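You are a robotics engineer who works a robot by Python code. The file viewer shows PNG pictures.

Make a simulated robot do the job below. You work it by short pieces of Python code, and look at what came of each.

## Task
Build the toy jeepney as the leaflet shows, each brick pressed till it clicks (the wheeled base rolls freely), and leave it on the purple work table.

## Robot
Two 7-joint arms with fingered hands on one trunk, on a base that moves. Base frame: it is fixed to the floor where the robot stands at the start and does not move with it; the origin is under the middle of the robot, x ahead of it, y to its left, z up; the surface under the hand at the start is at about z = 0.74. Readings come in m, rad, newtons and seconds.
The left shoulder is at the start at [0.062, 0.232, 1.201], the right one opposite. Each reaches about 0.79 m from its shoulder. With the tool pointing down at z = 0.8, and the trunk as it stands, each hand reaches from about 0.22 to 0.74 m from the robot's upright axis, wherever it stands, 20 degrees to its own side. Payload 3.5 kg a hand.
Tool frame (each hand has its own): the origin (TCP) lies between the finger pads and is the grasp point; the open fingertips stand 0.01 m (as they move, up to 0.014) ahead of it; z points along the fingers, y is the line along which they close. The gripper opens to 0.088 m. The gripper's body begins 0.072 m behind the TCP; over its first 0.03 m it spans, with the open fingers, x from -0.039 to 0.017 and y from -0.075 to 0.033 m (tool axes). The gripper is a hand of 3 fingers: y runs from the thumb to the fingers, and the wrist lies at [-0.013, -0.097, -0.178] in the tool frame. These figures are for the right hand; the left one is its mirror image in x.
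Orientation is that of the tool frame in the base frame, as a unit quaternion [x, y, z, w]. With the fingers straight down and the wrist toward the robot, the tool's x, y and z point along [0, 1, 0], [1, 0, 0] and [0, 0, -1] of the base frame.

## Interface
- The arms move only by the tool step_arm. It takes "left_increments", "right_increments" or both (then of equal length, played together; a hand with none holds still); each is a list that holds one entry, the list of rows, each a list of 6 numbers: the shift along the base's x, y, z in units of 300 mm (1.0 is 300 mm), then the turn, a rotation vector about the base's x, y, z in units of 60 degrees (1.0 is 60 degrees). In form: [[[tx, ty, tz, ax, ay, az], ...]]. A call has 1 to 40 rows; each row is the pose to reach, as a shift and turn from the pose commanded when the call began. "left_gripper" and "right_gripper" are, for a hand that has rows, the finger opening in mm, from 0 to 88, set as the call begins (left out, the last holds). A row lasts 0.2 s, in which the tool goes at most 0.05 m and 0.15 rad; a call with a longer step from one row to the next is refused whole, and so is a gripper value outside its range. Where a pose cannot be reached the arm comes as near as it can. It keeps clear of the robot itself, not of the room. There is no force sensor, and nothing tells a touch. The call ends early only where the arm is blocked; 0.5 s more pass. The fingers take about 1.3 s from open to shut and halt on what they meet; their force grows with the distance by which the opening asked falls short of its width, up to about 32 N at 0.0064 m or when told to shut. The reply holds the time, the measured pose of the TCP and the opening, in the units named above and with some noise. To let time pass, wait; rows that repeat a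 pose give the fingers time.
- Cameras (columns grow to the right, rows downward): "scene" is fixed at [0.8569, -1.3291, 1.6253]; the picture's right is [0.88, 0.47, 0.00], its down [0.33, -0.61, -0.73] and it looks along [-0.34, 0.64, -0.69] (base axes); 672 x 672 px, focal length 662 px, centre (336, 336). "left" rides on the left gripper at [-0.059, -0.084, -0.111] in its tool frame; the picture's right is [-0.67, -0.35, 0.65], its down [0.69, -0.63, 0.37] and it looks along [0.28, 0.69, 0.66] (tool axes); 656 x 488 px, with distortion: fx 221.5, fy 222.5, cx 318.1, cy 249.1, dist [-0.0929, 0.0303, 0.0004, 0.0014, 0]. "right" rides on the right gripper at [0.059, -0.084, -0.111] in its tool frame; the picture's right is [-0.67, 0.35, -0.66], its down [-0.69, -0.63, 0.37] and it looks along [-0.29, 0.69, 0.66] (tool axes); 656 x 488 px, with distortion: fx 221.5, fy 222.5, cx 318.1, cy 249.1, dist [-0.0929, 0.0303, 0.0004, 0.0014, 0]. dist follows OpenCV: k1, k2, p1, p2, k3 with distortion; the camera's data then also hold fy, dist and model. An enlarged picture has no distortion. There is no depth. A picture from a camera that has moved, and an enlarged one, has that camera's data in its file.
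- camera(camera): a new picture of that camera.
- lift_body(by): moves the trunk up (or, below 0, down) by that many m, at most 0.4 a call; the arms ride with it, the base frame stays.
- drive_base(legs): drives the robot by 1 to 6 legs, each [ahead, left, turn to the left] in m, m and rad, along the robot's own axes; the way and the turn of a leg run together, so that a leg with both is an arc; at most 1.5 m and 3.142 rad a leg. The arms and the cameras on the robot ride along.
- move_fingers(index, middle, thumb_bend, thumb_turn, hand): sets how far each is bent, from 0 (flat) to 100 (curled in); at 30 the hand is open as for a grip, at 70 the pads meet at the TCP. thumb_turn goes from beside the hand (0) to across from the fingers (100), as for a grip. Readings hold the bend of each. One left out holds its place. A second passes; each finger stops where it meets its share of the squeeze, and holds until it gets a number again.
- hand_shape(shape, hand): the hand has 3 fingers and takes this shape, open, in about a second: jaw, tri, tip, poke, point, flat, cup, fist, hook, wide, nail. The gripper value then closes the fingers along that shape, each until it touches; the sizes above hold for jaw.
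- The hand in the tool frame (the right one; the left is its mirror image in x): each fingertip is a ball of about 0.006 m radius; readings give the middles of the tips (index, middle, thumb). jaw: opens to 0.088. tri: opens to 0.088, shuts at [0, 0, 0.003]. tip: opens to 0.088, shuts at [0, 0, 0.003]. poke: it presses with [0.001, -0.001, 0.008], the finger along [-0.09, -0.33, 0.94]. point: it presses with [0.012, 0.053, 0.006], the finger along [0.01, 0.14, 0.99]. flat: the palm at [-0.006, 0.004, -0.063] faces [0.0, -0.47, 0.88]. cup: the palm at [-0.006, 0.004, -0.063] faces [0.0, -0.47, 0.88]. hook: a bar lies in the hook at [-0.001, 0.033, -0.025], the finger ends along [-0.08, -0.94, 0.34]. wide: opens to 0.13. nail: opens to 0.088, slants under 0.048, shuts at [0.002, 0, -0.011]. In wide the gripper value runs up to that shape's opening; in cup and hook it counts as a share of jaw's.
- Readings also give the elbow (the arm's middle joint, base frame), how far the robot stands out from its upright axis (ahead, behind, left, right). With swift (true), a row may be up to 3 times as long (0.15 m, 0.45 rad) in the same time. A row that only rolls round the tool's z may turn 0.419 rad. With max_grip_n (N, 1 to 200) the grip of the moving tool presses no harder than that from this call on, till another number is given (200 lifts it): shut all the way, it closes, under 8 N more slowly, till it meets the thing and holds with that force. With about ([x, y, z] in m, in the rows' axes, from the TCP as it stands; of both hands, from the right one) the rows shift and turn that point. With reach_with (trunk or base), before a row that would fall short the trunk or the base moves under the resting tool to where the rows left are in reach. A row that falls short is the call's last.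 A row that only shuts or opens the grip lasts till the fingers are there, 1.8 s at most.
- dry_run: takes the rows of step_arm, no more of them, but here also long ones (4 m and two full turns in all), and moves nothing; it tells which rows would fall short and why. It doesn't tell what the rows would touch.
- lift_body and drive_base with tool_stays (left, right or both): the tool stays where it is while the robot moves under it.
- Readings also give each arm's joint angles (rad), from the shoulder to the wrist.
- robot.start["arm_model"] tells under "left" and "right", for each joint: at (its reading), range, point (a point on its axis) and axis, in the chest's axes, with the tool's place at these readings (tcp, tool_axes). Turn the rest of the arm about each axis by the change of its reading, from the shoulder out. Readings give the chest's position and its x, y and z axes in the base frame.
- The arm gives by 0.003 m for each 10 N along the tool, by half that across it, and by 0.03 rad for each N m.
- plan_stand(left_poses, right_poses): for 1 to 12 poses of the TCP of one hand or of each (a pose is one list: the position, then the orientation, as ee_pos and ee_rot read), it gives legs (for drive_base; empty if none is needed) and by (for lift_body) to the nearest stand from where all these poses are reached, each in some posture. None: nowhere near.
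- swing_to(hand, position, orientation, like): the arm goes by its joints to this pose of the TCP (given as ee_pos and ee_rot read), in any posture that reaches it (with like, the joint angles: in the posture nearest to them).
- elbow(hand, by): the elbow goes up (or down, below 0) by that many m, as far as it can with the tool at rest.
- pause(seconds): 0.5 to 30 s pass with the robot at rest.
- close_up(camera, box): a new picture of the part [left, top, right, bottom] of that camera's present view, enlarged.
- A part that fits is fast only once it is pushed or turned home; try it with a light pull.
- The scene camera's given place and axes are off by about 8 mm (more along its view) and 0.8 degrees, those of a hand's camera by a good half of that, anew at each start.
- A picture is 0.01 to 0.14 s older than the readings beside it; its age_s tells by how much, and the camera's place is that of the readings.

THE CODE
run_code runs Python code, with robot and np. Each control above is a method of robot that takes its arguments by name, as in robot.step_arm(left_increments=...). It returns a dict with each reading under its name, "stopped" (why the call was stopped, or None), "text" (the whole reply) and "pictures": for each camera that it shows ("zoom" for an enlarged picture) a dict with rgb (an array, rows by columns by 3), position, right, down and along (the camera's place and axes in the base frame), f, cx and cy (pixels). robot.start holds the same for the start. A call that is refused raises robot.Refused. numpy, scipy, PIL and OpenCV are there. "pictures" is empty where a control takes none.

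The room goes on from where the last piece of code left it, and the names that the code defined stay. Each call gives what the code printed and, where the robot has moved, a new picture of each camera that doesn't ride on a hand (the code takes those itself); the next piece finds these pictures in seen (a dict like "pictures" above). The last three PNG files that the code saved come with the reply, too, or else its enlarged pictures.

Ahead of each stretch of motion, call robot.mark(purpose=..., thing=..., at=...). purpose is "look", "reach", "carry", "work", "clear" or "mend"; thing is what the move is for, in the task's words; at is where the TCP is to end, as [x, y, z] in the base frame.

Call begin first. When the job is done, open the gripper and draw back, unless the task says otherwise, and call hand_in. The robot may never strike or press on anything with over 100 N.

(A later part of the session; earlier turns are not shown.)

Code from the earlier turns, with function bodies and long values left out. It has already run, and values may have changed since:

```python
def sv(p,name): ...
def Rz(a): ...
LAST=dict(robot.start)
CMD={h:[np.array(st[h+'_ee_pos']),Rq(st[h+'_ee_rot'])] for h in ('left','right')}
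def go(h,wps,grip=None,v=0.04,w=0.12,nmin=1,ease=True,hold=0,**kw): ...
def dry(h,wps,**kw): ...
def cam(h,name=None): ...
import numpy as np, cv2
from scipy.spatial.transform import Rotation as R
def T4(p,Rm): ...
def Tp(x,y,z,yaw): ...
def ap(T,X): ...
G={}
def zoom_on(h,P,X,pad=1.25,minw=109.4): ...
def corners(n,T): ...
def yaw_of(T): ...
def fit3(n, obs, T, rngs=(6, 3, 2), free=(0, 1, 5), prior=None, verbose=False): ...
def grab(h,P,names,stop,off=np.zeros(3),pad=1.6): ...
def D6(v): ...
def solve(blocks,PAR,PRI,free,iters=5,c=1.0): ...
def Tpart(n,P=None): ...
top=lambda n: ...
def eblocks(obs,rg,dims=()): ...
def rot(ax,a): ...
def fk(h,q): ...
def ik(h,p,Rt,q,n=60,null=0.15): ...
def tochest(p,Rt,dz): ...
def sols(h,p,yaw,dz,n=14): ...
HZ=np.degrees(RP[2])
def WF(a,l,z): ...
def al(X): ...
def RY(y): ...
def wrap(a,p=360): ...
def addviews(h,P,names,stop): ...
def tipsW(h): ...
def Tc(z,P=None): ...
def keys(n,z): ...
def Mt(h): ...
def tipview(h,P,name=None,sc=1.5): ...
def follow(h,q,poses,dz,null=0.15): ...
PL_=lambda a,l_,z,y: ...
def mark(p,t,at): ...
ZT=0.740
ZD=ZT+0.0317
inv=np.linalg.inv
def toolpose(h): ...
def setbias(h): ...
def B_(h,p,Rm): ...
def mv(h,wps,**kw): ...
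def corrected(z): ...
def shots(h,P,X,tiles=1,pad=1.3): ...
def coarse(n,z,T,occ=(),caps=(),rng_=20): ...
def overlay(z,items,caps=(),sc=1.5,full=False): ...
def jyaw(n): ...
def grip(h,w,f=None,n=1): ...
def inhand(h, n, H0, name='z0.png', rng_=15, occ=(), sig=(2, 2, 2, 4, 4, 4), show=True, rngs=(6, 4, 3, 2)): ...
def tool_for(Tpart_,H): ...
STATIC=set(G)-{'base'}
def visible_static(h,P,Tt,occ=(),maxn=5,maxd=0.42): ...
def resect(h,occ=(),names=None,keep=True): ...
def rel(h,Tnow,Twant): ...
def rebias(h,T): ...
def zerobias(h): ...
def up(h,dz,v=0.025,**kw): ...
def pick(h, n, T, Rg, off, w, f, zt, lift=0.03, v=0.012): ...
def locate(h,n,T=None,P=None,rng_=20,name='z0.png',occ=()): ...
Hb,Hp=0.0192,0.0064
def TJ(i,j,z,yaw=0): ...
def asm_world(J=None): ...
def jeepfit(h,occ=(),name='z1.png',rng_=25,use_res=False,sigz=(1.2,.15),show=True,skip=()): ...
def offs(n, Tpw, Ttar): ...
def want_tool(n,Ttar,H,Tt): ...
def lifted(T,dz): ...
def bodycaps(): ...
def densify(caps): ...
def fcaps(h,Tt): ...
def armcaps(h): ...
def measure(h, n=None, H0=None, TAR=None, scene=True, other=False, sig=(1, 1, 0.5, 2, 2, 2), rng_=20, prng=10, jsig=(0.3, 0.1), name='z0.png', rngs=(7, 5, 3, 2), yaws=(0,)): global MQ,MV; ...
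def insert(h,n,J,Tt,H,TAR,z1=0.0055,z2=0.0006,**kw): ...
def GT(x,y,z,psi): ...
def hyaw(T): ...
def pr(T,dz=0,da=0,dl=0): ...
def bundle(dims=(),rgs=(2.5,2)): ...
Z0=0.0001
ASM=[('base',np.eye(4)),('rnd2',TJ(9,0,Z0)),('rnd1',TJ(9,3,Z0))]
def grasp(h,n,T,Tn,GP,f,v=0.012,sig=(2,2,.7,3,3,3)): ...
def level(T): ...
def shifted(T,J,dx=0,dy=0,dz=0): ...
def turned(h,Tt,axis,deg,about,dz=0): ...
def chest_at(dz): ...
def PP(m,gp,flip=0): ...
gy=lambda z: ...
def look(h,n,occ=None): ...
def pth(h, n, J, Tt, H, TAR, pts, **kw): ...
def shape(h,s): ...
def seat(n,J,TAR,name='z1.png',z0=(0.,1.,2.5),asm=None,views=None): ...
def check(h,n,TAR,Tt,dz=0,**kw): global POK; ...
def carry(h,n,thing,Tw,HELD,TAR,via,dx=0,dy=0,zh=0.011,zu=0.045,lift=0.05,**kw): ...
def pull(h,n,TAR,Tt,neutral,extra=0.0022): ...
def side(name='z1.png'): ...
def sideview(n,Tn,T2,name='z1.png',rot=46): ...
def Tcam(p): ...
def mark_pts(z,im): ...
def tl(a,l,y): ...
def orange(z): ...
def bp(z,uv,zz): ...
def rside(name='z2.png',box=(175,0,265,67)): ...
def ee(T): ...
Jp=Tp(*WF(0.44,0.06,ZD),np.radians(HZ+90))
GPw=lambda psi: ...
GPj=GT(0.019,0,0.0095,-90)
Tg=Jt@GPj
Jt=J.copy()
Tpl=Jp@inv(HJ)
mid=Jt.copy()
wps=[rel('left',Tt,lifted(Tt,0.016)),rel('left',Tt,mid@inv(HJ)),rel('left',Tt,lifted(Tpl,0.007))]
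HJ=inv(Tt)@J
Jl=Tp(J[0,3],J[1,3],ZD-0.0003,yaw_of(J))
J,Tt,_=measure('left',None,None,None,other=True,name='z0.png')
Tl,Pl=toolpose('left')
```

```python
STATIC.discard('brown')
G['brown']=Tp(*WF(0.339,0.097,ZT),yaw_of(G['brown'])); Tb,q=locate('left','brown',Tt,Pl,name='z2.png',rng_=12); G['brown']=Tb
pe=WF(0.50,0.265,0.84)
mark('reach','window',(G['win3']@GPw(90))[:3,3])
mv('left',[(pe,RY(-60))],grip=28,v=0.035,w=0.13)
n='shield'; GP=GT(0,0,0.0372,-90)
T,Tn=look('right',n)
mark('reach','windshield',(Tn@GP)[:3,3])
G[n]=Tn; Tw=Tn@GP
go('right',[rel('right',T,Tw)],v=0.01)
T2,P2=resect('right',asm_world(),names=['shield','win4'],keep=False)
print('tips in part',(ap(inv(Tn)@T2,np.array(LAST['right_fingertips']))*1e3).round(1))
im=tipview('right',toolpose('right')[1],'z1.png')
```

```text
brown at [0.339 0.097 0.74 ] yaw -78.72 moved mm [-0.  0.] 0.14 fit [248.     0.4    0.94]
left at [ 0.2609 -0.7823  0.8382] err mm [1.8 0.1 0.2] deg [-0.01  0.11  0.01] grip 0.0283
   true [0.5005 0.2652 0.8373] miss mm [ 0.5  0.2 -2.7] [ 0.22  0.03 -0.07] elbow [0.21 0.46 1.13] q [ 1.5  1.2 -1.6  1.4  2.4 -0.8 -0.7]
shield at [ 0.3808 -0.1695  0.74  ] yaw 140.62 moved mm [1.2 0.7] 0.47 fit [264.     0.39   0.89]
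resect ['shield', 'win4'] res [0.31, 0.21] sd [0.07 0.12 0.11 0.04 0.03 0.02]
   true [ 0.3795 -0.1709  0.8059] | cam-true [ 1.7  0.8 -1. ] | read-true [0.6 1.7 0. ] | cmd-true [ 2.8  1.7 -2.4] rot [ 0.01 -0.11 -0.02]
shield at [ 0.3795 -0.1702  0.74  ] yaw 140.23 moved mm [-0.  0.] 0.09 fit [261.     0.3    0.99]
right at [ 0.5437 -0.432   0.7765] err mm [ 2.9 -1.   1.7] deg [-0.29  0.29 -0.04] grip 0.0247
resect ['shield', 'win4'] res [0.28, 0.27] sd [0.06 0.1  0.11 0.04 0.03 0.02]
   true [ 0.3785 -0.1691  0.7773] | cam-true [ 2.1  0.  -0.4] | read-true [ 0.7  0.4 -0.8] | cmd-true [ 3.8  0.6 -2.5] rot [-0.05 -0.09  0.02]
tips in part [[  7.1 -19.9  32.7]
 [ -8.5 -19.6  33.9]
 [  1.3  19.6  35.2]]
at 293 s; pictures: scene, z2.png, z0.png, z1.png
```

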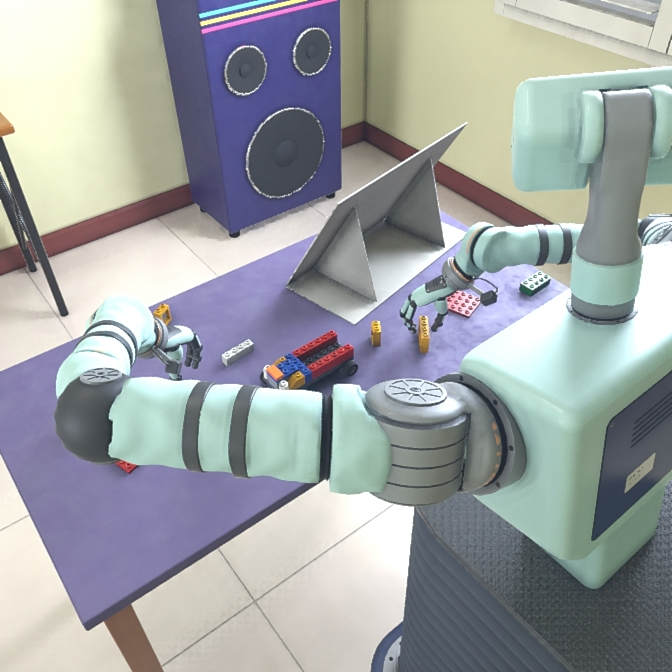

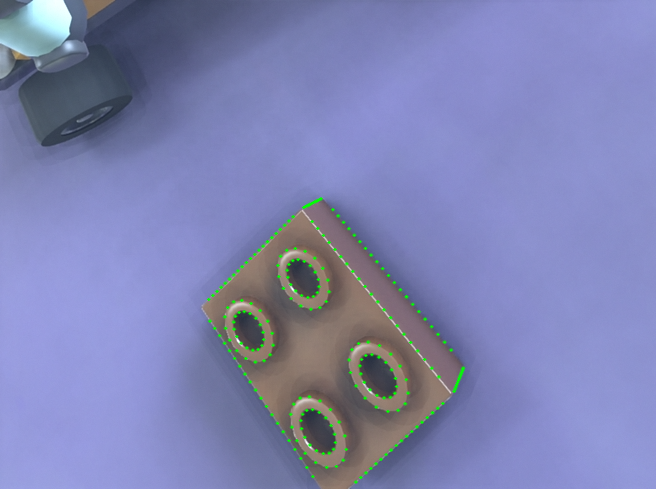

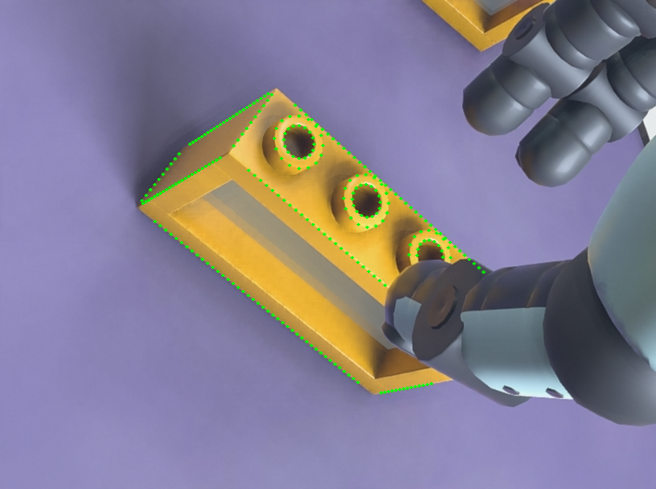

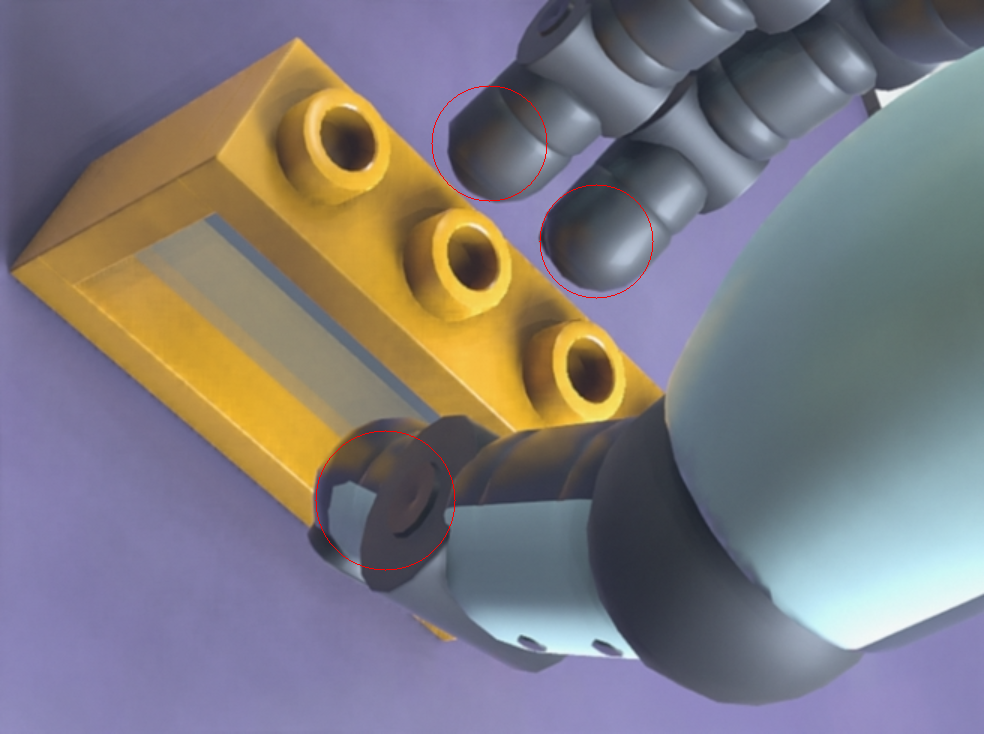

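```python
STATIC.discard(n)
grip('right',0,10)
HELD,z=inhand('right',n,inv(T2)@Tn,sig=(2,2,0.7,3,3,3))
print('tips in part',(ap(inv(HELD),np.array(LAST['right_fingertips']))*1e3).round(1))
Tt=toolpose('right')[0]; print(np.degrees(R.from_matrix((Tt@HELD)[:3,:3]).as_euler('ZYX')).round(2))
im=tipview('right',toolpose('right')[1],'z1.png')
Ps=dict(cam('scene'),cam='scene'); X=tipsW('right'); zs=zoom_on('scene',Ps,np.r_[X+.02,X-.02],1.0); sv(zs,'z2.png')
```

```text
grip 0.011 tips [[0.0051, 0.0094, 0.0027], [-0.0096, 0.0118, 0.0037], [-0.0005, -0.0152, 0.0019]] bend [67.0, 66.0, 63.0, 100.0] t 294.5
shield in hand: change mm/deg [-0.01 -0.93 -0.16 -0.44 -0.07 -2.55] sd [0.04 0.09 0.14 0.08 0.08 0.09] fit 236 0.25 0.99
tips in part [[  6.1 -10.9  34.4]
 [ -8.7 -12.7  33.4]
 [  1.5  13.9  35.3]]
[-60.49   0.19  -0.46]
at 294 s; pictures: scene, z0.png, z1.png, z2.png
```

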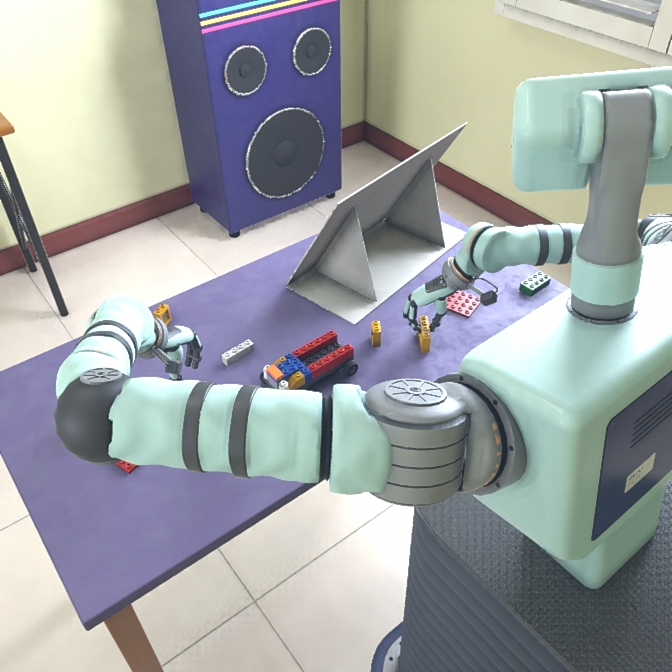

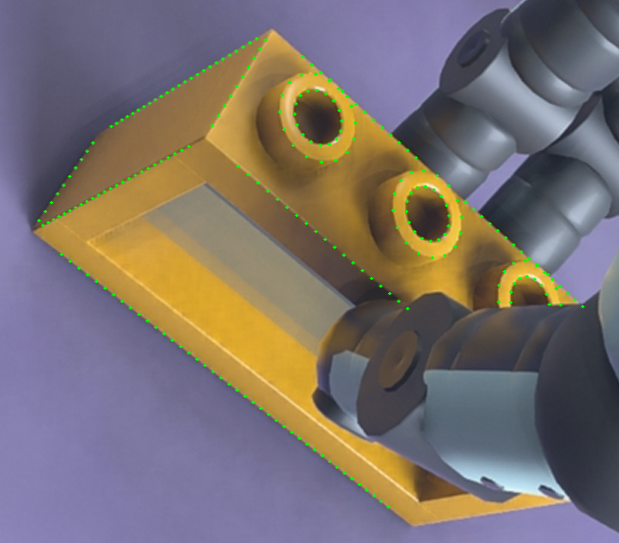

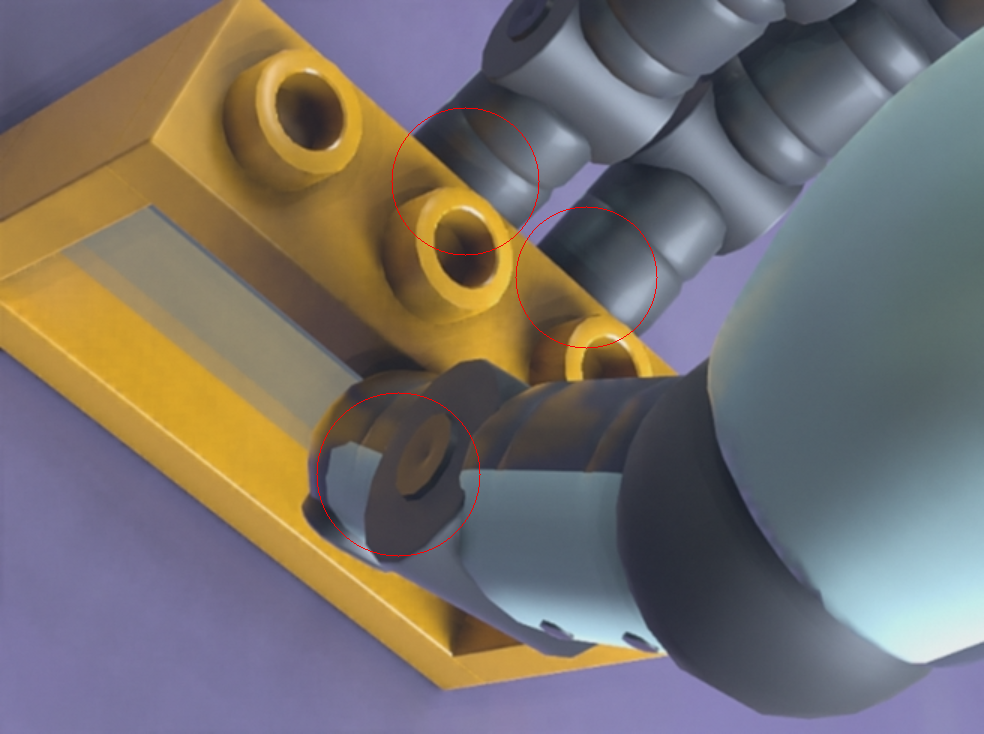

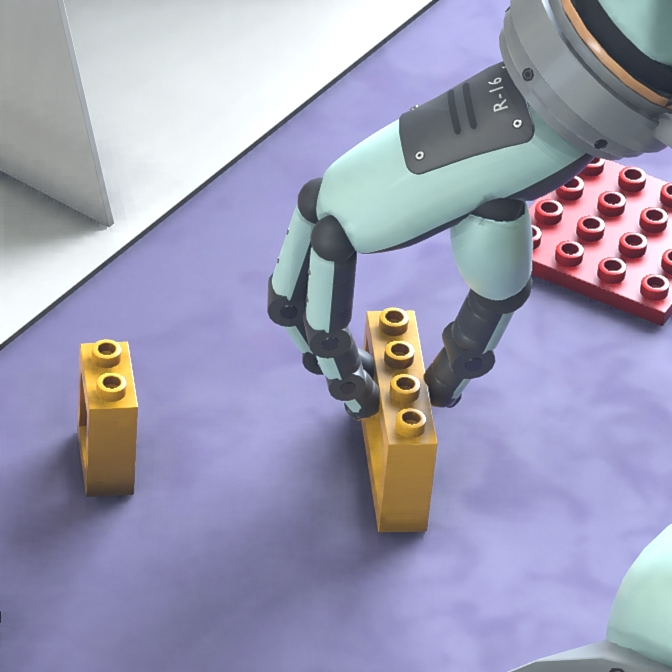

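```python
TAR=TJ(6,1.5,Hb+Z0,90)
Tw=Tt
via=[(WF(0.405,-0.03,0.858),RY(72))]
J,Tt,H=carry('right',n,'windshield',Tw,HELD,TAR,via,dx=-0.005,dy=0,zh=0.010,zu=0.028,lift=0.065,other=True)
print('tips in part',(ap(inv(H),np.array(LAST['right_fingertips']))*1e3).round(1))
```

```text
place yaw 88.4
right at [ 0.3898 -0.6349  0.8392] err mm [2.2 2.4 2.6] deg [-0.59 -0.23 -0.14] grip 0.0101
   true [0.4413 0.0764 0.8389] miss mm [ 2.4 -4.2  0.8] [-0.41 -0.24 -0.1 ] elbow [ 0.28 -0.25  1.  ] q [ 1.3  0.4 -0.9  1.3  1.8 -1.3 -0.2]
jeep [0.4399 0.0597 0.7715] yaw 90.67 moved [-0.64 -0.47 -0.15  0.03  0.19 -0.01] q [0.88 0.81] |  rj:1015/1055,0.28 rj:960/1001,0.32 rj:701/752,0.41 rp:226/248,0.17 sj:1585/1663,0.33 sp:266/301,0.18 lj:751/808,0.55 lj:1124/1203,0.46 lp:194/222,0.21
   tool [0.4401 0.077  0.8394] cmd-true [ 1.6   4.5  -2.74] cmd-read [ 1.08  3.11 -2.56]
   in hand [-1.84 -1.12 36.7 ] change [-0.26  0.12 -0.44  0.46 -0.3  -1.2 ] sd [0.02 0.03 0.05 0.06 0.05 0.05]
   >> shield off mm [-1.85  7.9  11.82] deg [0.22 0.15 1.22]
tips in part [[  6.1 -10.8  34.1]
 [ -8.3 -10.8  33.9]
 [  1.8  13.2  32.9]]
at 298 s; pictures: scene, z1.png
```

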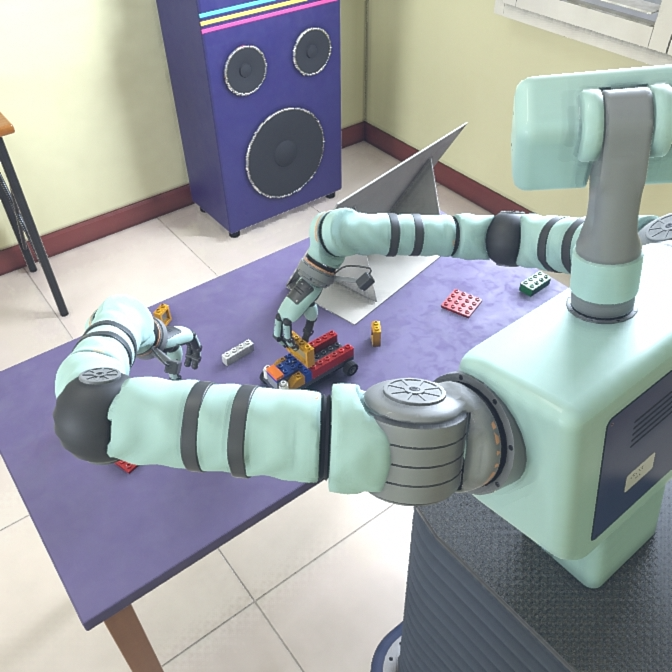

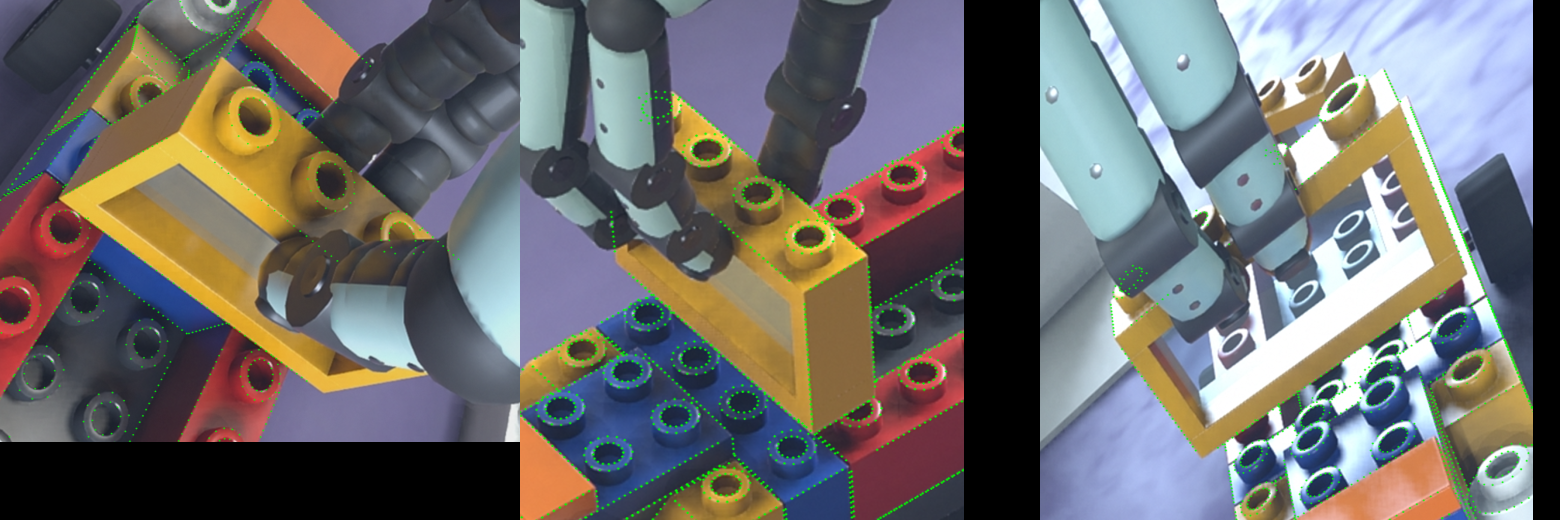

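```python
pth('right',n,J,Tt,H,TAR,[(0,1.6,5.9,0,0,0,4)])
J,Tt,H=measure('right',n,H,TAR,name='z1.png',sig=(1,1,.5,2,2,2),other=True)
```

```text
grip 0.0101 q [ 1.27  0.35 -0.94  1.29  1.74 -1.32 -0.16]
jeep [0.4397 0.06   0.7717] yaw 90.65 moved [-0.19  0.24 -0.04  0.02  0.23 -0.02] q [0.88 0.86] |  rj:1150/1181,0.27 rj:948/969,0.30 rj:687/723,0.41 rp:223/232,0.17 sj:1473/1547,0.33 sp:277/325,0.19 lj:516/550,0.49 lj:881/936,0.43 lp:159/198,0.29
   tool [0.4377 0.0848 0.8329] cmd-true [ 2.21  2.89 -2.13] cmd-read [ 0.94  1.08 -2.36]
   in hand [-2.3  -1.29 36.7 ] change [ 0.07  0.13  0.01  0.83 -1.61  2.24] sd [0.02 0.03 0.05 0.06 0.05 0.05]
   >> shield off mm [-0.02  0.7   5.19] deg [ 1.37  1.58 -2.01]
at 299 s; pictures: scene, z1.png
```

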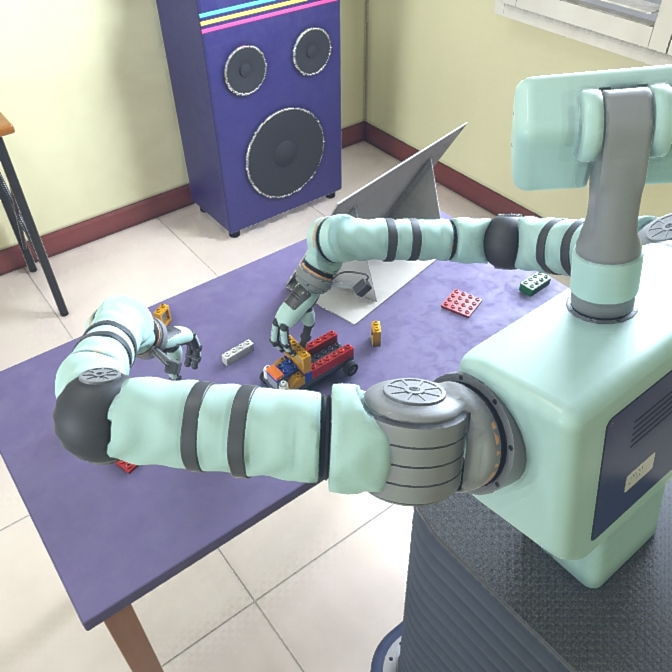

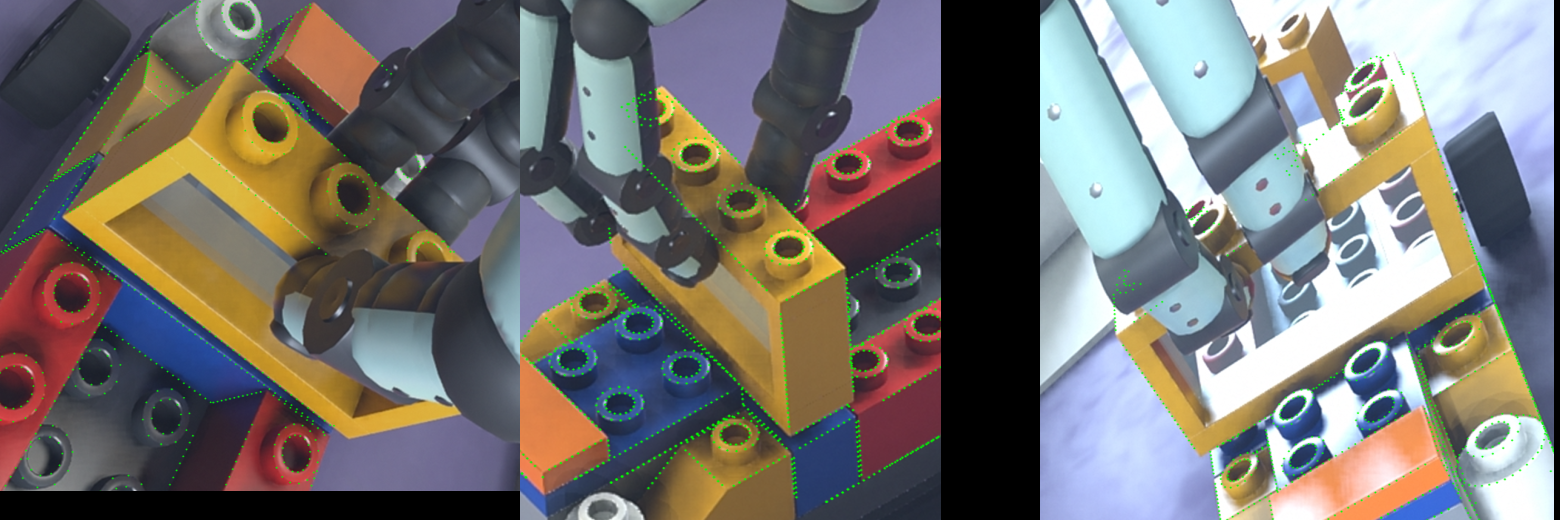

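```python
pth('right',n,J,Tt,H,TAR,[(0,0.5,5.5,0,0,0,3)])
J,Tt,H=measure('right',n,H,TAR,name='z1.png',sig=(1,1,.5,2,2,2),other=True)
```

```text
grip 0.0101 q [ 1.26  0.34 -0.91  1.25  1.81 -1.34 -0.23]
jeep [0.4398 0.0603 0.7716] yaw 90.65 moved [ 0.12  0.36 -0.13  0.02  0.21 -0.  ] q [0.89 0.9 ] |  rj:1204/1245,0.28 rj:962/989,0.33 rj:663/704,0.43 rp:222/229,0.19 sj:1481/1548,0.32 sp:258/295,0.18 lj:475/516,0.44 lj:859/915,0.42 lp:158/191,0.26
   tool [0.4382 0.0849 0.833 ] cmd-true [ 2.59  2.12 -1.92] cmd-read [ 1.5   0.29 -2.18]
   in hand [-2.34 -1.36 36.71] change [ 0.02 -0.01  0.01  0.18 -0.17  0.34] sd [0.02 0.03 0.05 0.06 0.05 0.05]
   >> shield off mm [ 0.48 -0.01  5.36] deg [-0.07  0.1  -0.45]
at 300 s; pictures: scene, z1.png
```

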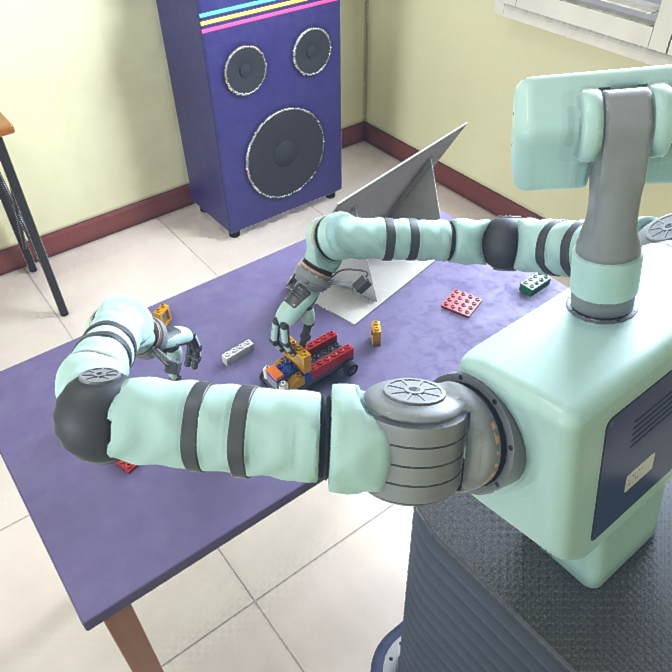

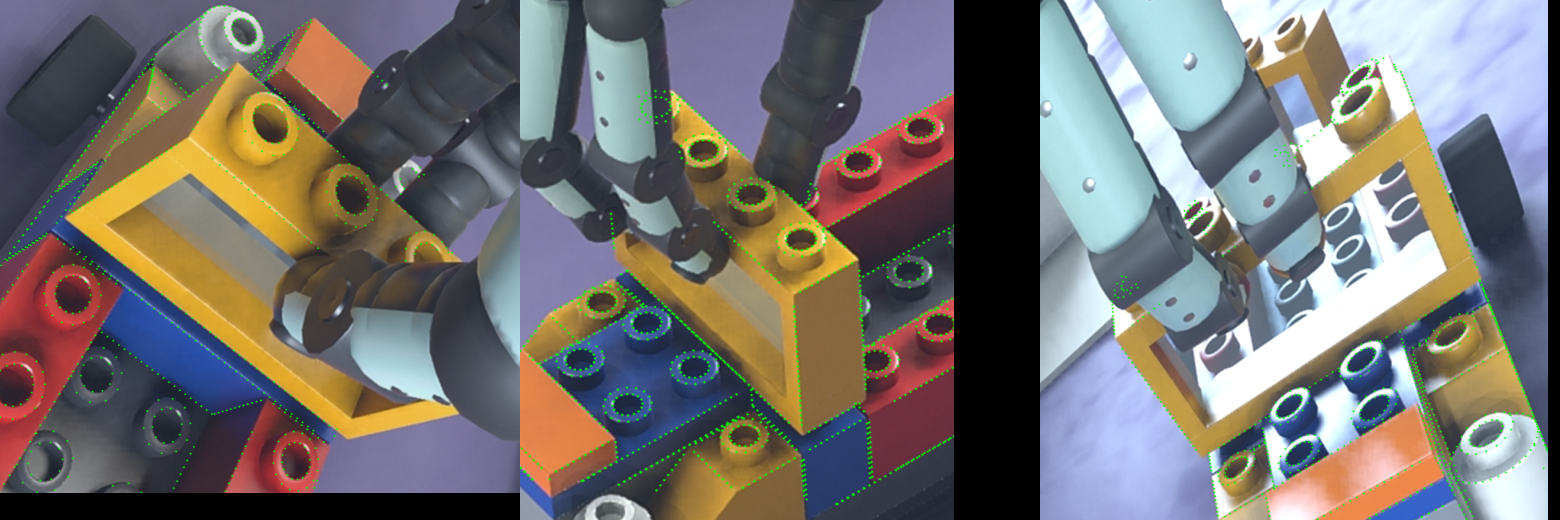

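```python
pth('right',n,J,Tt,H,TAR,[(0,0.1,5.0,0,0,0,1),(0,0.1,1.5,0,0,0,3)])
J,Tt,H=measure('right',n,H,TAR,name='z1.png',sig=(1,1,1,2,2,2),other=True)
print('tips in part',(ap(inv(H),np.array(LAST['right_fingertips']))*1e3).round(1))
```

```text
grip 0.0097 q [ 1.26  0.33 -0.91  1.23  1.81 -1.34 -0.25]
jeep [0.4398 0.06   0.7716] yaw 90.66 moved [-0.02 -0.36 -0.09  0.04  0.22  0.01] q [0.89 0.88] |  rj:1201/1250,0.29 rj:969/994,0.33 rj:670/718,0.40 rp:225/237,0.17 sj:1498/1563,0.32 sp:243/290,0.18 lj:609/644,0.43 lj:955/1009,0.38 lp:154/189,0.23
   tool [0.4389 0.0844 0.8306] cmd-true [ 2.47  2.46 -3.35] cmd-read [ 1.45  0.31 -3.65]
   in hand [-2.06 -1.2  36.23] change [ 0.16  0.02 -0.49 -0.42  0.35  0.16] sd [0.02 0.03 0.05 0.06 0.05 0.05]
   >> shield off mm [ 0.09 -0.13  3.38] deg [-0.5  -0.31 -0.17]
tips in part [[  6.7 -10.2  32.6]
 [ -9.2 -10.7  33.3]
 [  1.1  12.6  31.7]]
at 302 s; pictures: scene, z1.png
```

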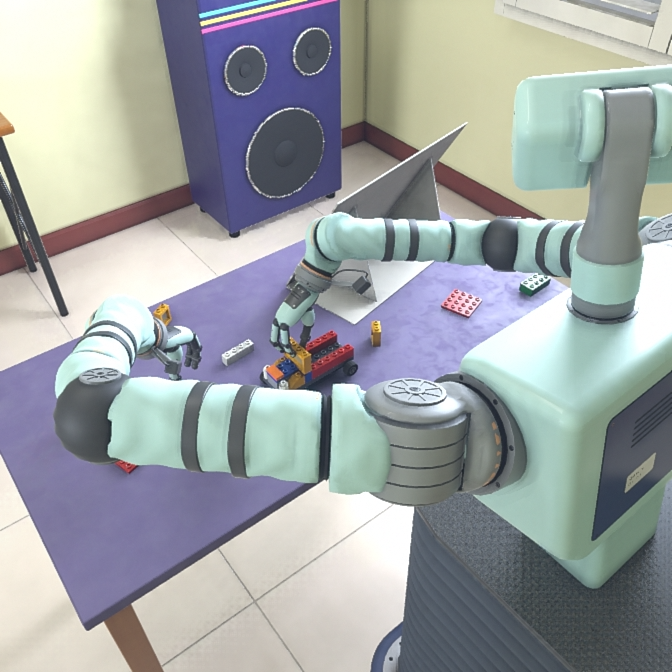

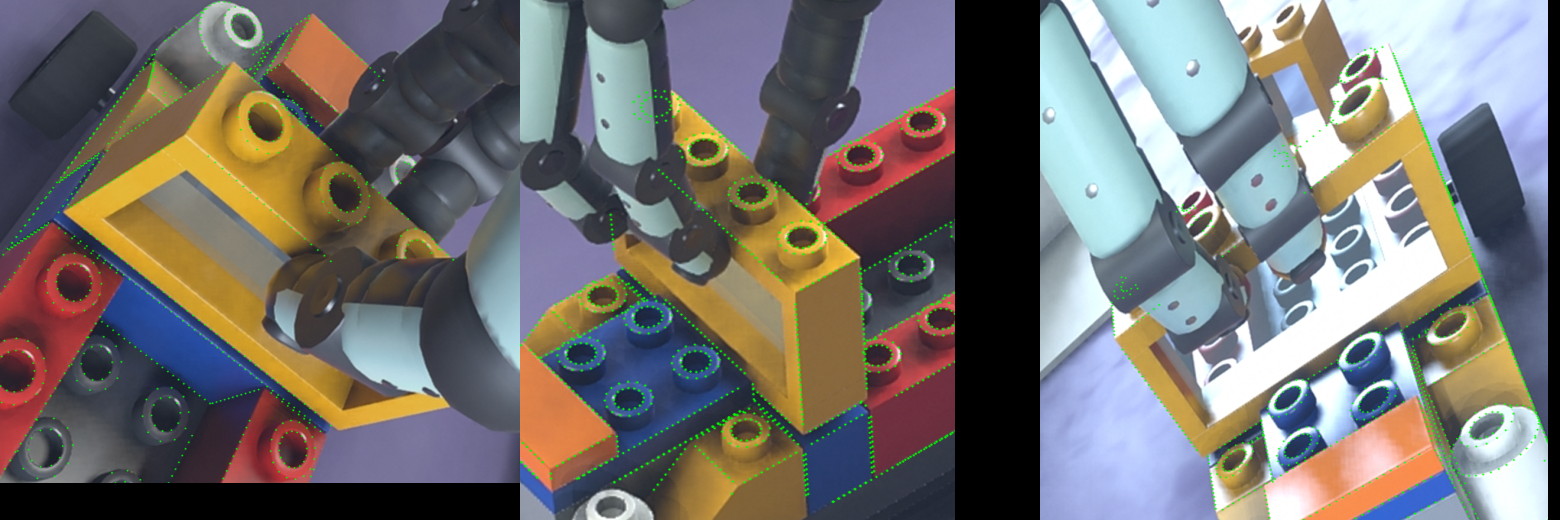

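```python
mark('work','windshield',Tt[:3,3]-[0,0,0.0034])
up('right',-0.0085,v=0.0017,ease=False,grip=0,max_grip_n=22)
J,Tt,H=check('right',n,TAR,Tt,other=True)
print('tips in part',(ap(inv(H),np.array(LAST['right_fingertips']))*1e3).round(1))
```

```text
right at [ 0.3885 -0.6434  0.8262] err mm [ 2.7 -1.   7.4] deg [-0.46 -0.07  0.03] grip 0.0083
jeep [0.4402 0.0598 0.7709] yaw 90.61 moved [ 0.35 -0.18 -0.82 -0.04  0.31 -0.05] q [0.89 0.85] |  rj:1203/1255,0.28 rj:962/992,0.32 rj:694/726,0.38 rp:220/231,0.24 sj:1469/1533,0.30 sp:239/278,0.19 lj:629/672,0.43 lj:935/996,0.34 lp:147/182,0.24
   tool [0.4386 0.0848 0.8251] cmd-true [ 2.77  2.11 -6.35] cmd-read [ 2.92  0.18 -7.45]
   in hand [-2.71 -1.81 34.68] change [-0.01  0.67  0.37 -0.03 -0.03  0.23] sd [0.02 0.04 0.05 0.06 0.05 0.06]
   SEAT shield z 0.16 xy [ 0.04 -0.02] tilt [ 0.05  0.34 -0.12] corners [ 0.34  0.35 -0.04 -0.02] fit 530 603 0.22
tips in part [[  6.1 -10.2  32.2]
 [ -7.2 -10.2  32. ]
 [  1.3  12.   32.4]]
at 303 s; pictures: scene, z0.png, z1.png
```

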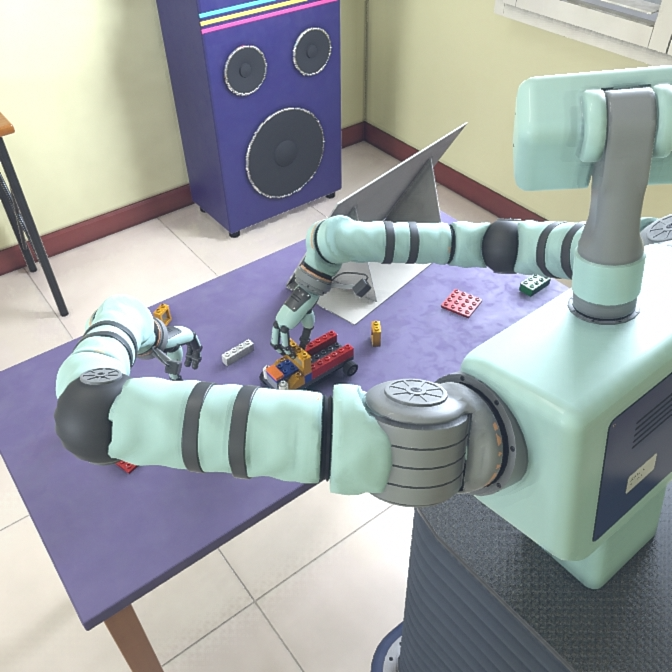

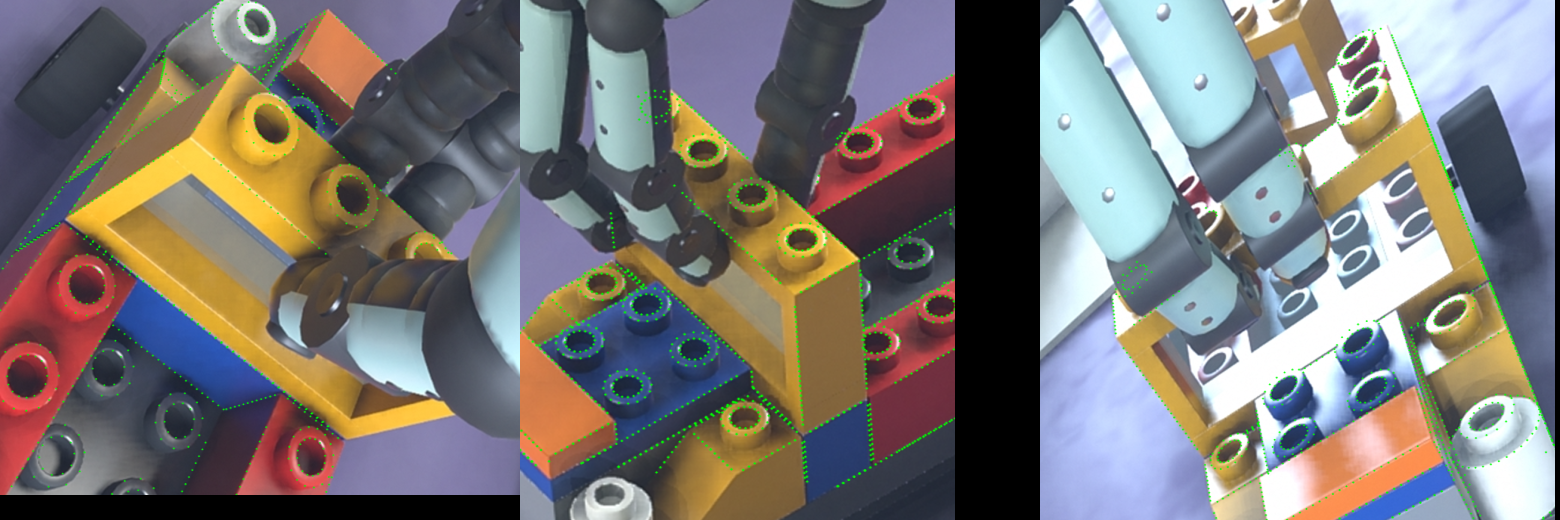

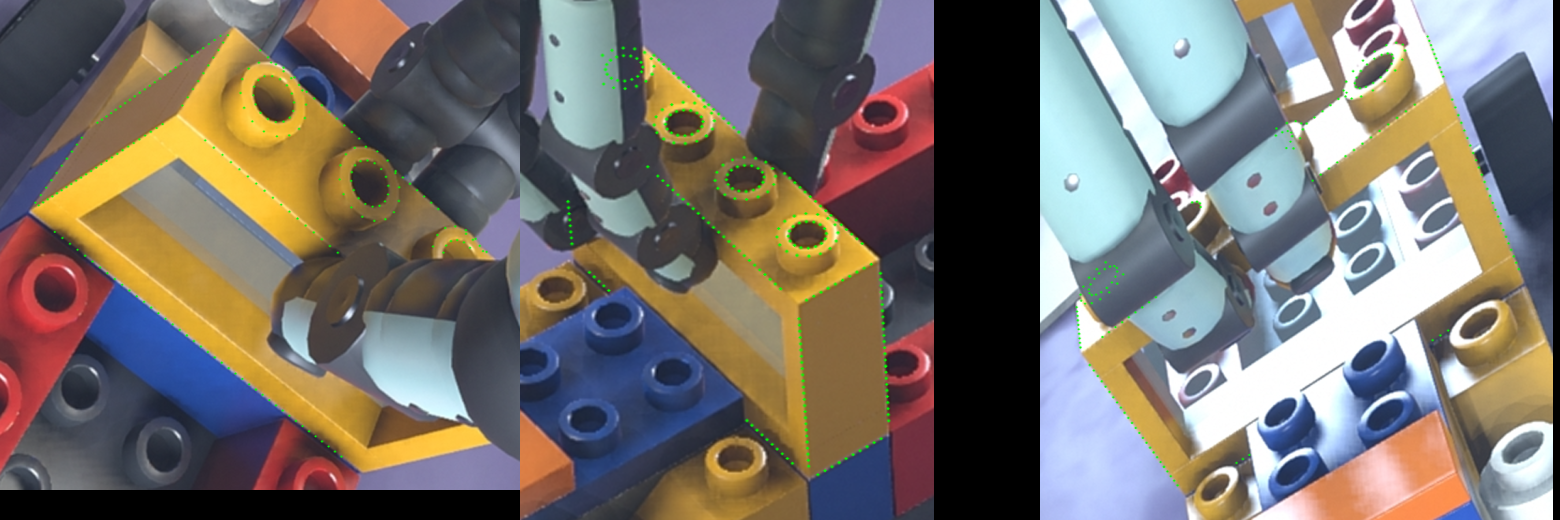

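```python
Tq=J@TAR
go('right',[turned('right',Tt,Tq[:3,1],-0.6,ap(Tq,[0,0,0.0]),dz=-0.0018)],v=0.001,w=0.02,ease=False)
J,Tt,H=check('right',n,TAR,Tt,other=True)
J,Tt,H=pull('right',n,TAR,Tt,-0.0020,extra=0.0032)
```

```text
right at [ 0.3881 -0.6434  0.826 ] err mm [ 2.7 -1.1  9. ] deg [-0.05  0.22  0.15] grip 0.0084
jeep [0.4401 0.0601 0.7709] yaw 90.6 moved [-0.04  0.27 -0.76 -0.03  0.28 -0.02] q [0.89 0.85] |  rj:1205/1264,0.27 rj:963/999,0.30 rj:702/739,0.38 rp:226/236,0.22 sj:1504/1572,0.31 sp:246/280,0.18 lj:621/667,0.46 lj:933/996,0.38 lp:145/179,0.17
   tool [0.4389 0.0851 0.8249] cmd-true [ 2.85  1.84 -7.97] cmd-read [ 2.92  0.02 -9.03]
   in hand [-2.47 -1.66 34.47] change [ 0.24  1.91  0.5   0.01 -0.07  0.1 ] sd [0.02 0.04 0.05 0.06 0.05 0.06]
   SEAT shield z 0.15 xy [ 0.07 -0.03] tilt [ 0.12  0.3  -0.05] corners [ 0.3   0.34 -0.04 -0.  ] fit 542 615 0.21
right at [ 0.3868 -0.6418  0.8286] err mm [1.4 0.5 2.5] deg [ 0.01 -0.03  0.05] grip 0.008
jeep [0.441  0.059  0.7719] yaw 90.76 moved [ 0.91 -1.07  0.19 -0.06  1.82  0.16] q [0.87 0.86] |  rj:1198/1248,0.28 rj:958/994,0.31 rj:692/733,0.36 rp:214/224,0.24 sj:1483/1535,0.28 sp:231/269,0.18
   tool [0.4403 0.0837 0.8278] cmd-true [ 1.47  3.18 -1.65] cmd-read [ 1.09  0.98 -2.46]
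   in hand [-2.88 -1.38 36.31] change [-0.18 -0.31  0.83  0.12  1.19 -0.1 ] sd [0.03 0.04 0.07 0.06 0.06 0.06]
   SEAT shield z 0.2 xy [ 0.07 -0.02] tilt [ 0.07  0.39 -0.07] corners [ 0.4   0.42 -0.03 -0.01] fit 396 445 0.22
at 305 s; pictures: scene, z0.png, z1.png
```

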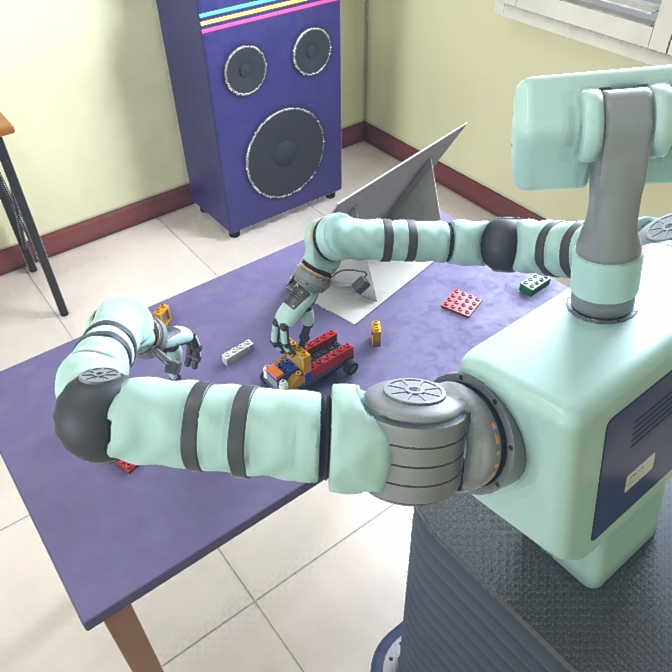

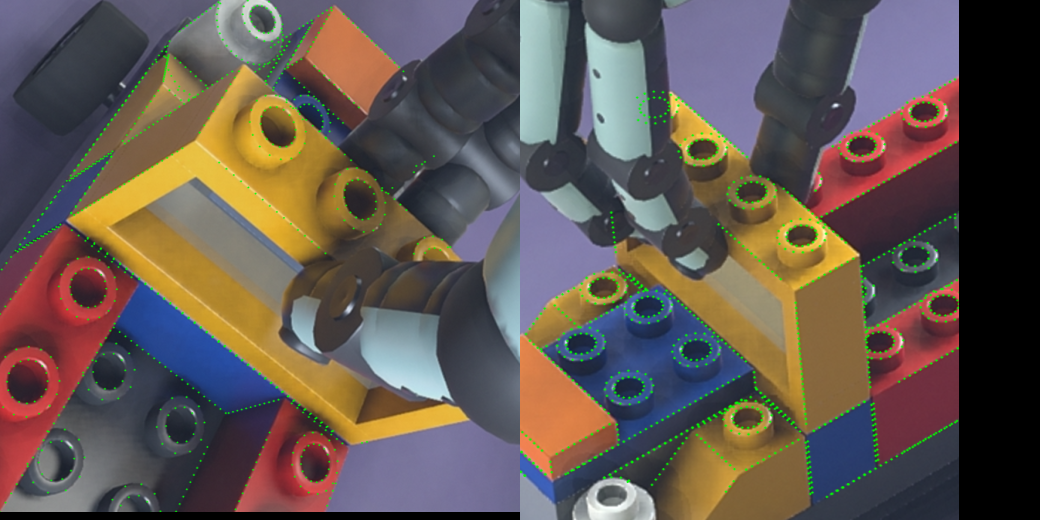

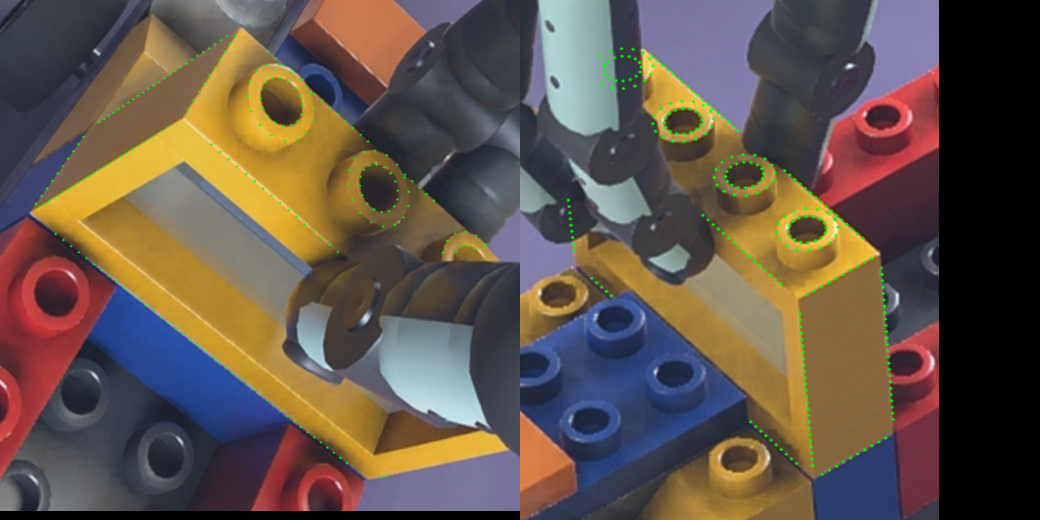

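```python
ASM.append((n,TAR))
mark('clear','windshield',Tt[:3,3]+[0,0,0.035])
up('right',-0.0012,v=0.003,ease=False)
grip('right',28)
up('right',0.036,v=0.018,ease=False)
J,Tt,_=measure('right',None,None,None,other=True,name='z1.png')
n='win4'; GP=GT(0,0,0.0380,-90)@T4([0.002,0,0],np.eye(3)); Tg=G[n]@GP
wps=[(WF(0.435,-0.04,0.862),RY(70)),pr(Tg,0.05,0,0.012),pr(Tg,0.028)]
t=dry('right',wps+[pr(Tg)]); print(t); assert 'every' in t
mark('reach','window',Tg[:3,3])
mv('right',wps,v=0.03)
T,Tn=look('right',n)
```

```text
right at [ 0.3863 -0.6423  0.829 ] err mm [ 0.9 -0.   4.1] deg [-0.39 -0.3   0.04] grip 0.0075
grip 0.0263 tips [[0.0052, 0.0203, 0.0038], [-0.0102, 0.0193, 0.0033], [0.0001, -0.0216, 0.0027]] bend [57.0, 57.0, 58.0, 100.0] t 306.4
right at [ 0.3873 -0.6424  0.8645] err mm [ 1.9 -0.1  3.6] deg [-0.28 -0.32  0.05] grip 0.0267
jeep [0.4398 0.0596 0.7716] yaw 90.75 moved [-1.28  0.6  -0.15 -0.02  0.12 -0.01] q [0.87 1.  ] |  rj:1368/1425,0.30 rj:1437/1513,0.36 rj:1096/1164,0.40 sj:1817/1888,0.33 lj:949/1017,0.35 lj:1313/1418,0.33
   tool [0.4395 0.085  0.8644] cmd-true [ 2.25  1.9  -3.49] cmd-read [ 1.79  0.63 -3.56]
every row is in reach
right at [ 0.4612 -0.4751  0.8062] err mm [ 0.6 -0.7  1.7] deg [-0.41 -0.03  0.29] grip 0.0267
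   true [ 0.4367 -0.0978  0.806 ] miss mm [0.6 0.3 0. ] [-0.46 -0.06  0.4 ] elbow [ 0.21 -0.41  0.98] q [ 0.9  0.8 -0.9  1.8  1.4 -1.2  0.3]
win4 at [ 0.4376 -0.0989  0.74  ] yaw 145.36 moved mm [-0.2  0.3] 0.21 fit [180.     0.33   0.8 ]
resect ['win4', 'white'] res [0.25, 0.22] sd [0.08 0.11 0.12 0.04 0.03 0.01]
   true [ 0.4364 -0.0983  0.8069] | cam-true [ 0.4  0.5 -0.9] | read-true [ 1.7  1.7 -0.7] | cmd-true [ 2.5  1.2 -2.4] rot [ 0.06 -0.06 -0.08]
win4 at [ 0.4377 -0.0992  0.74  ] yaw 145.26 moved mm [-0. -0.] 0.12 fit [180.     0.22   0.99]
at 310 s; pictures: scene, z1.png, z0.png
```

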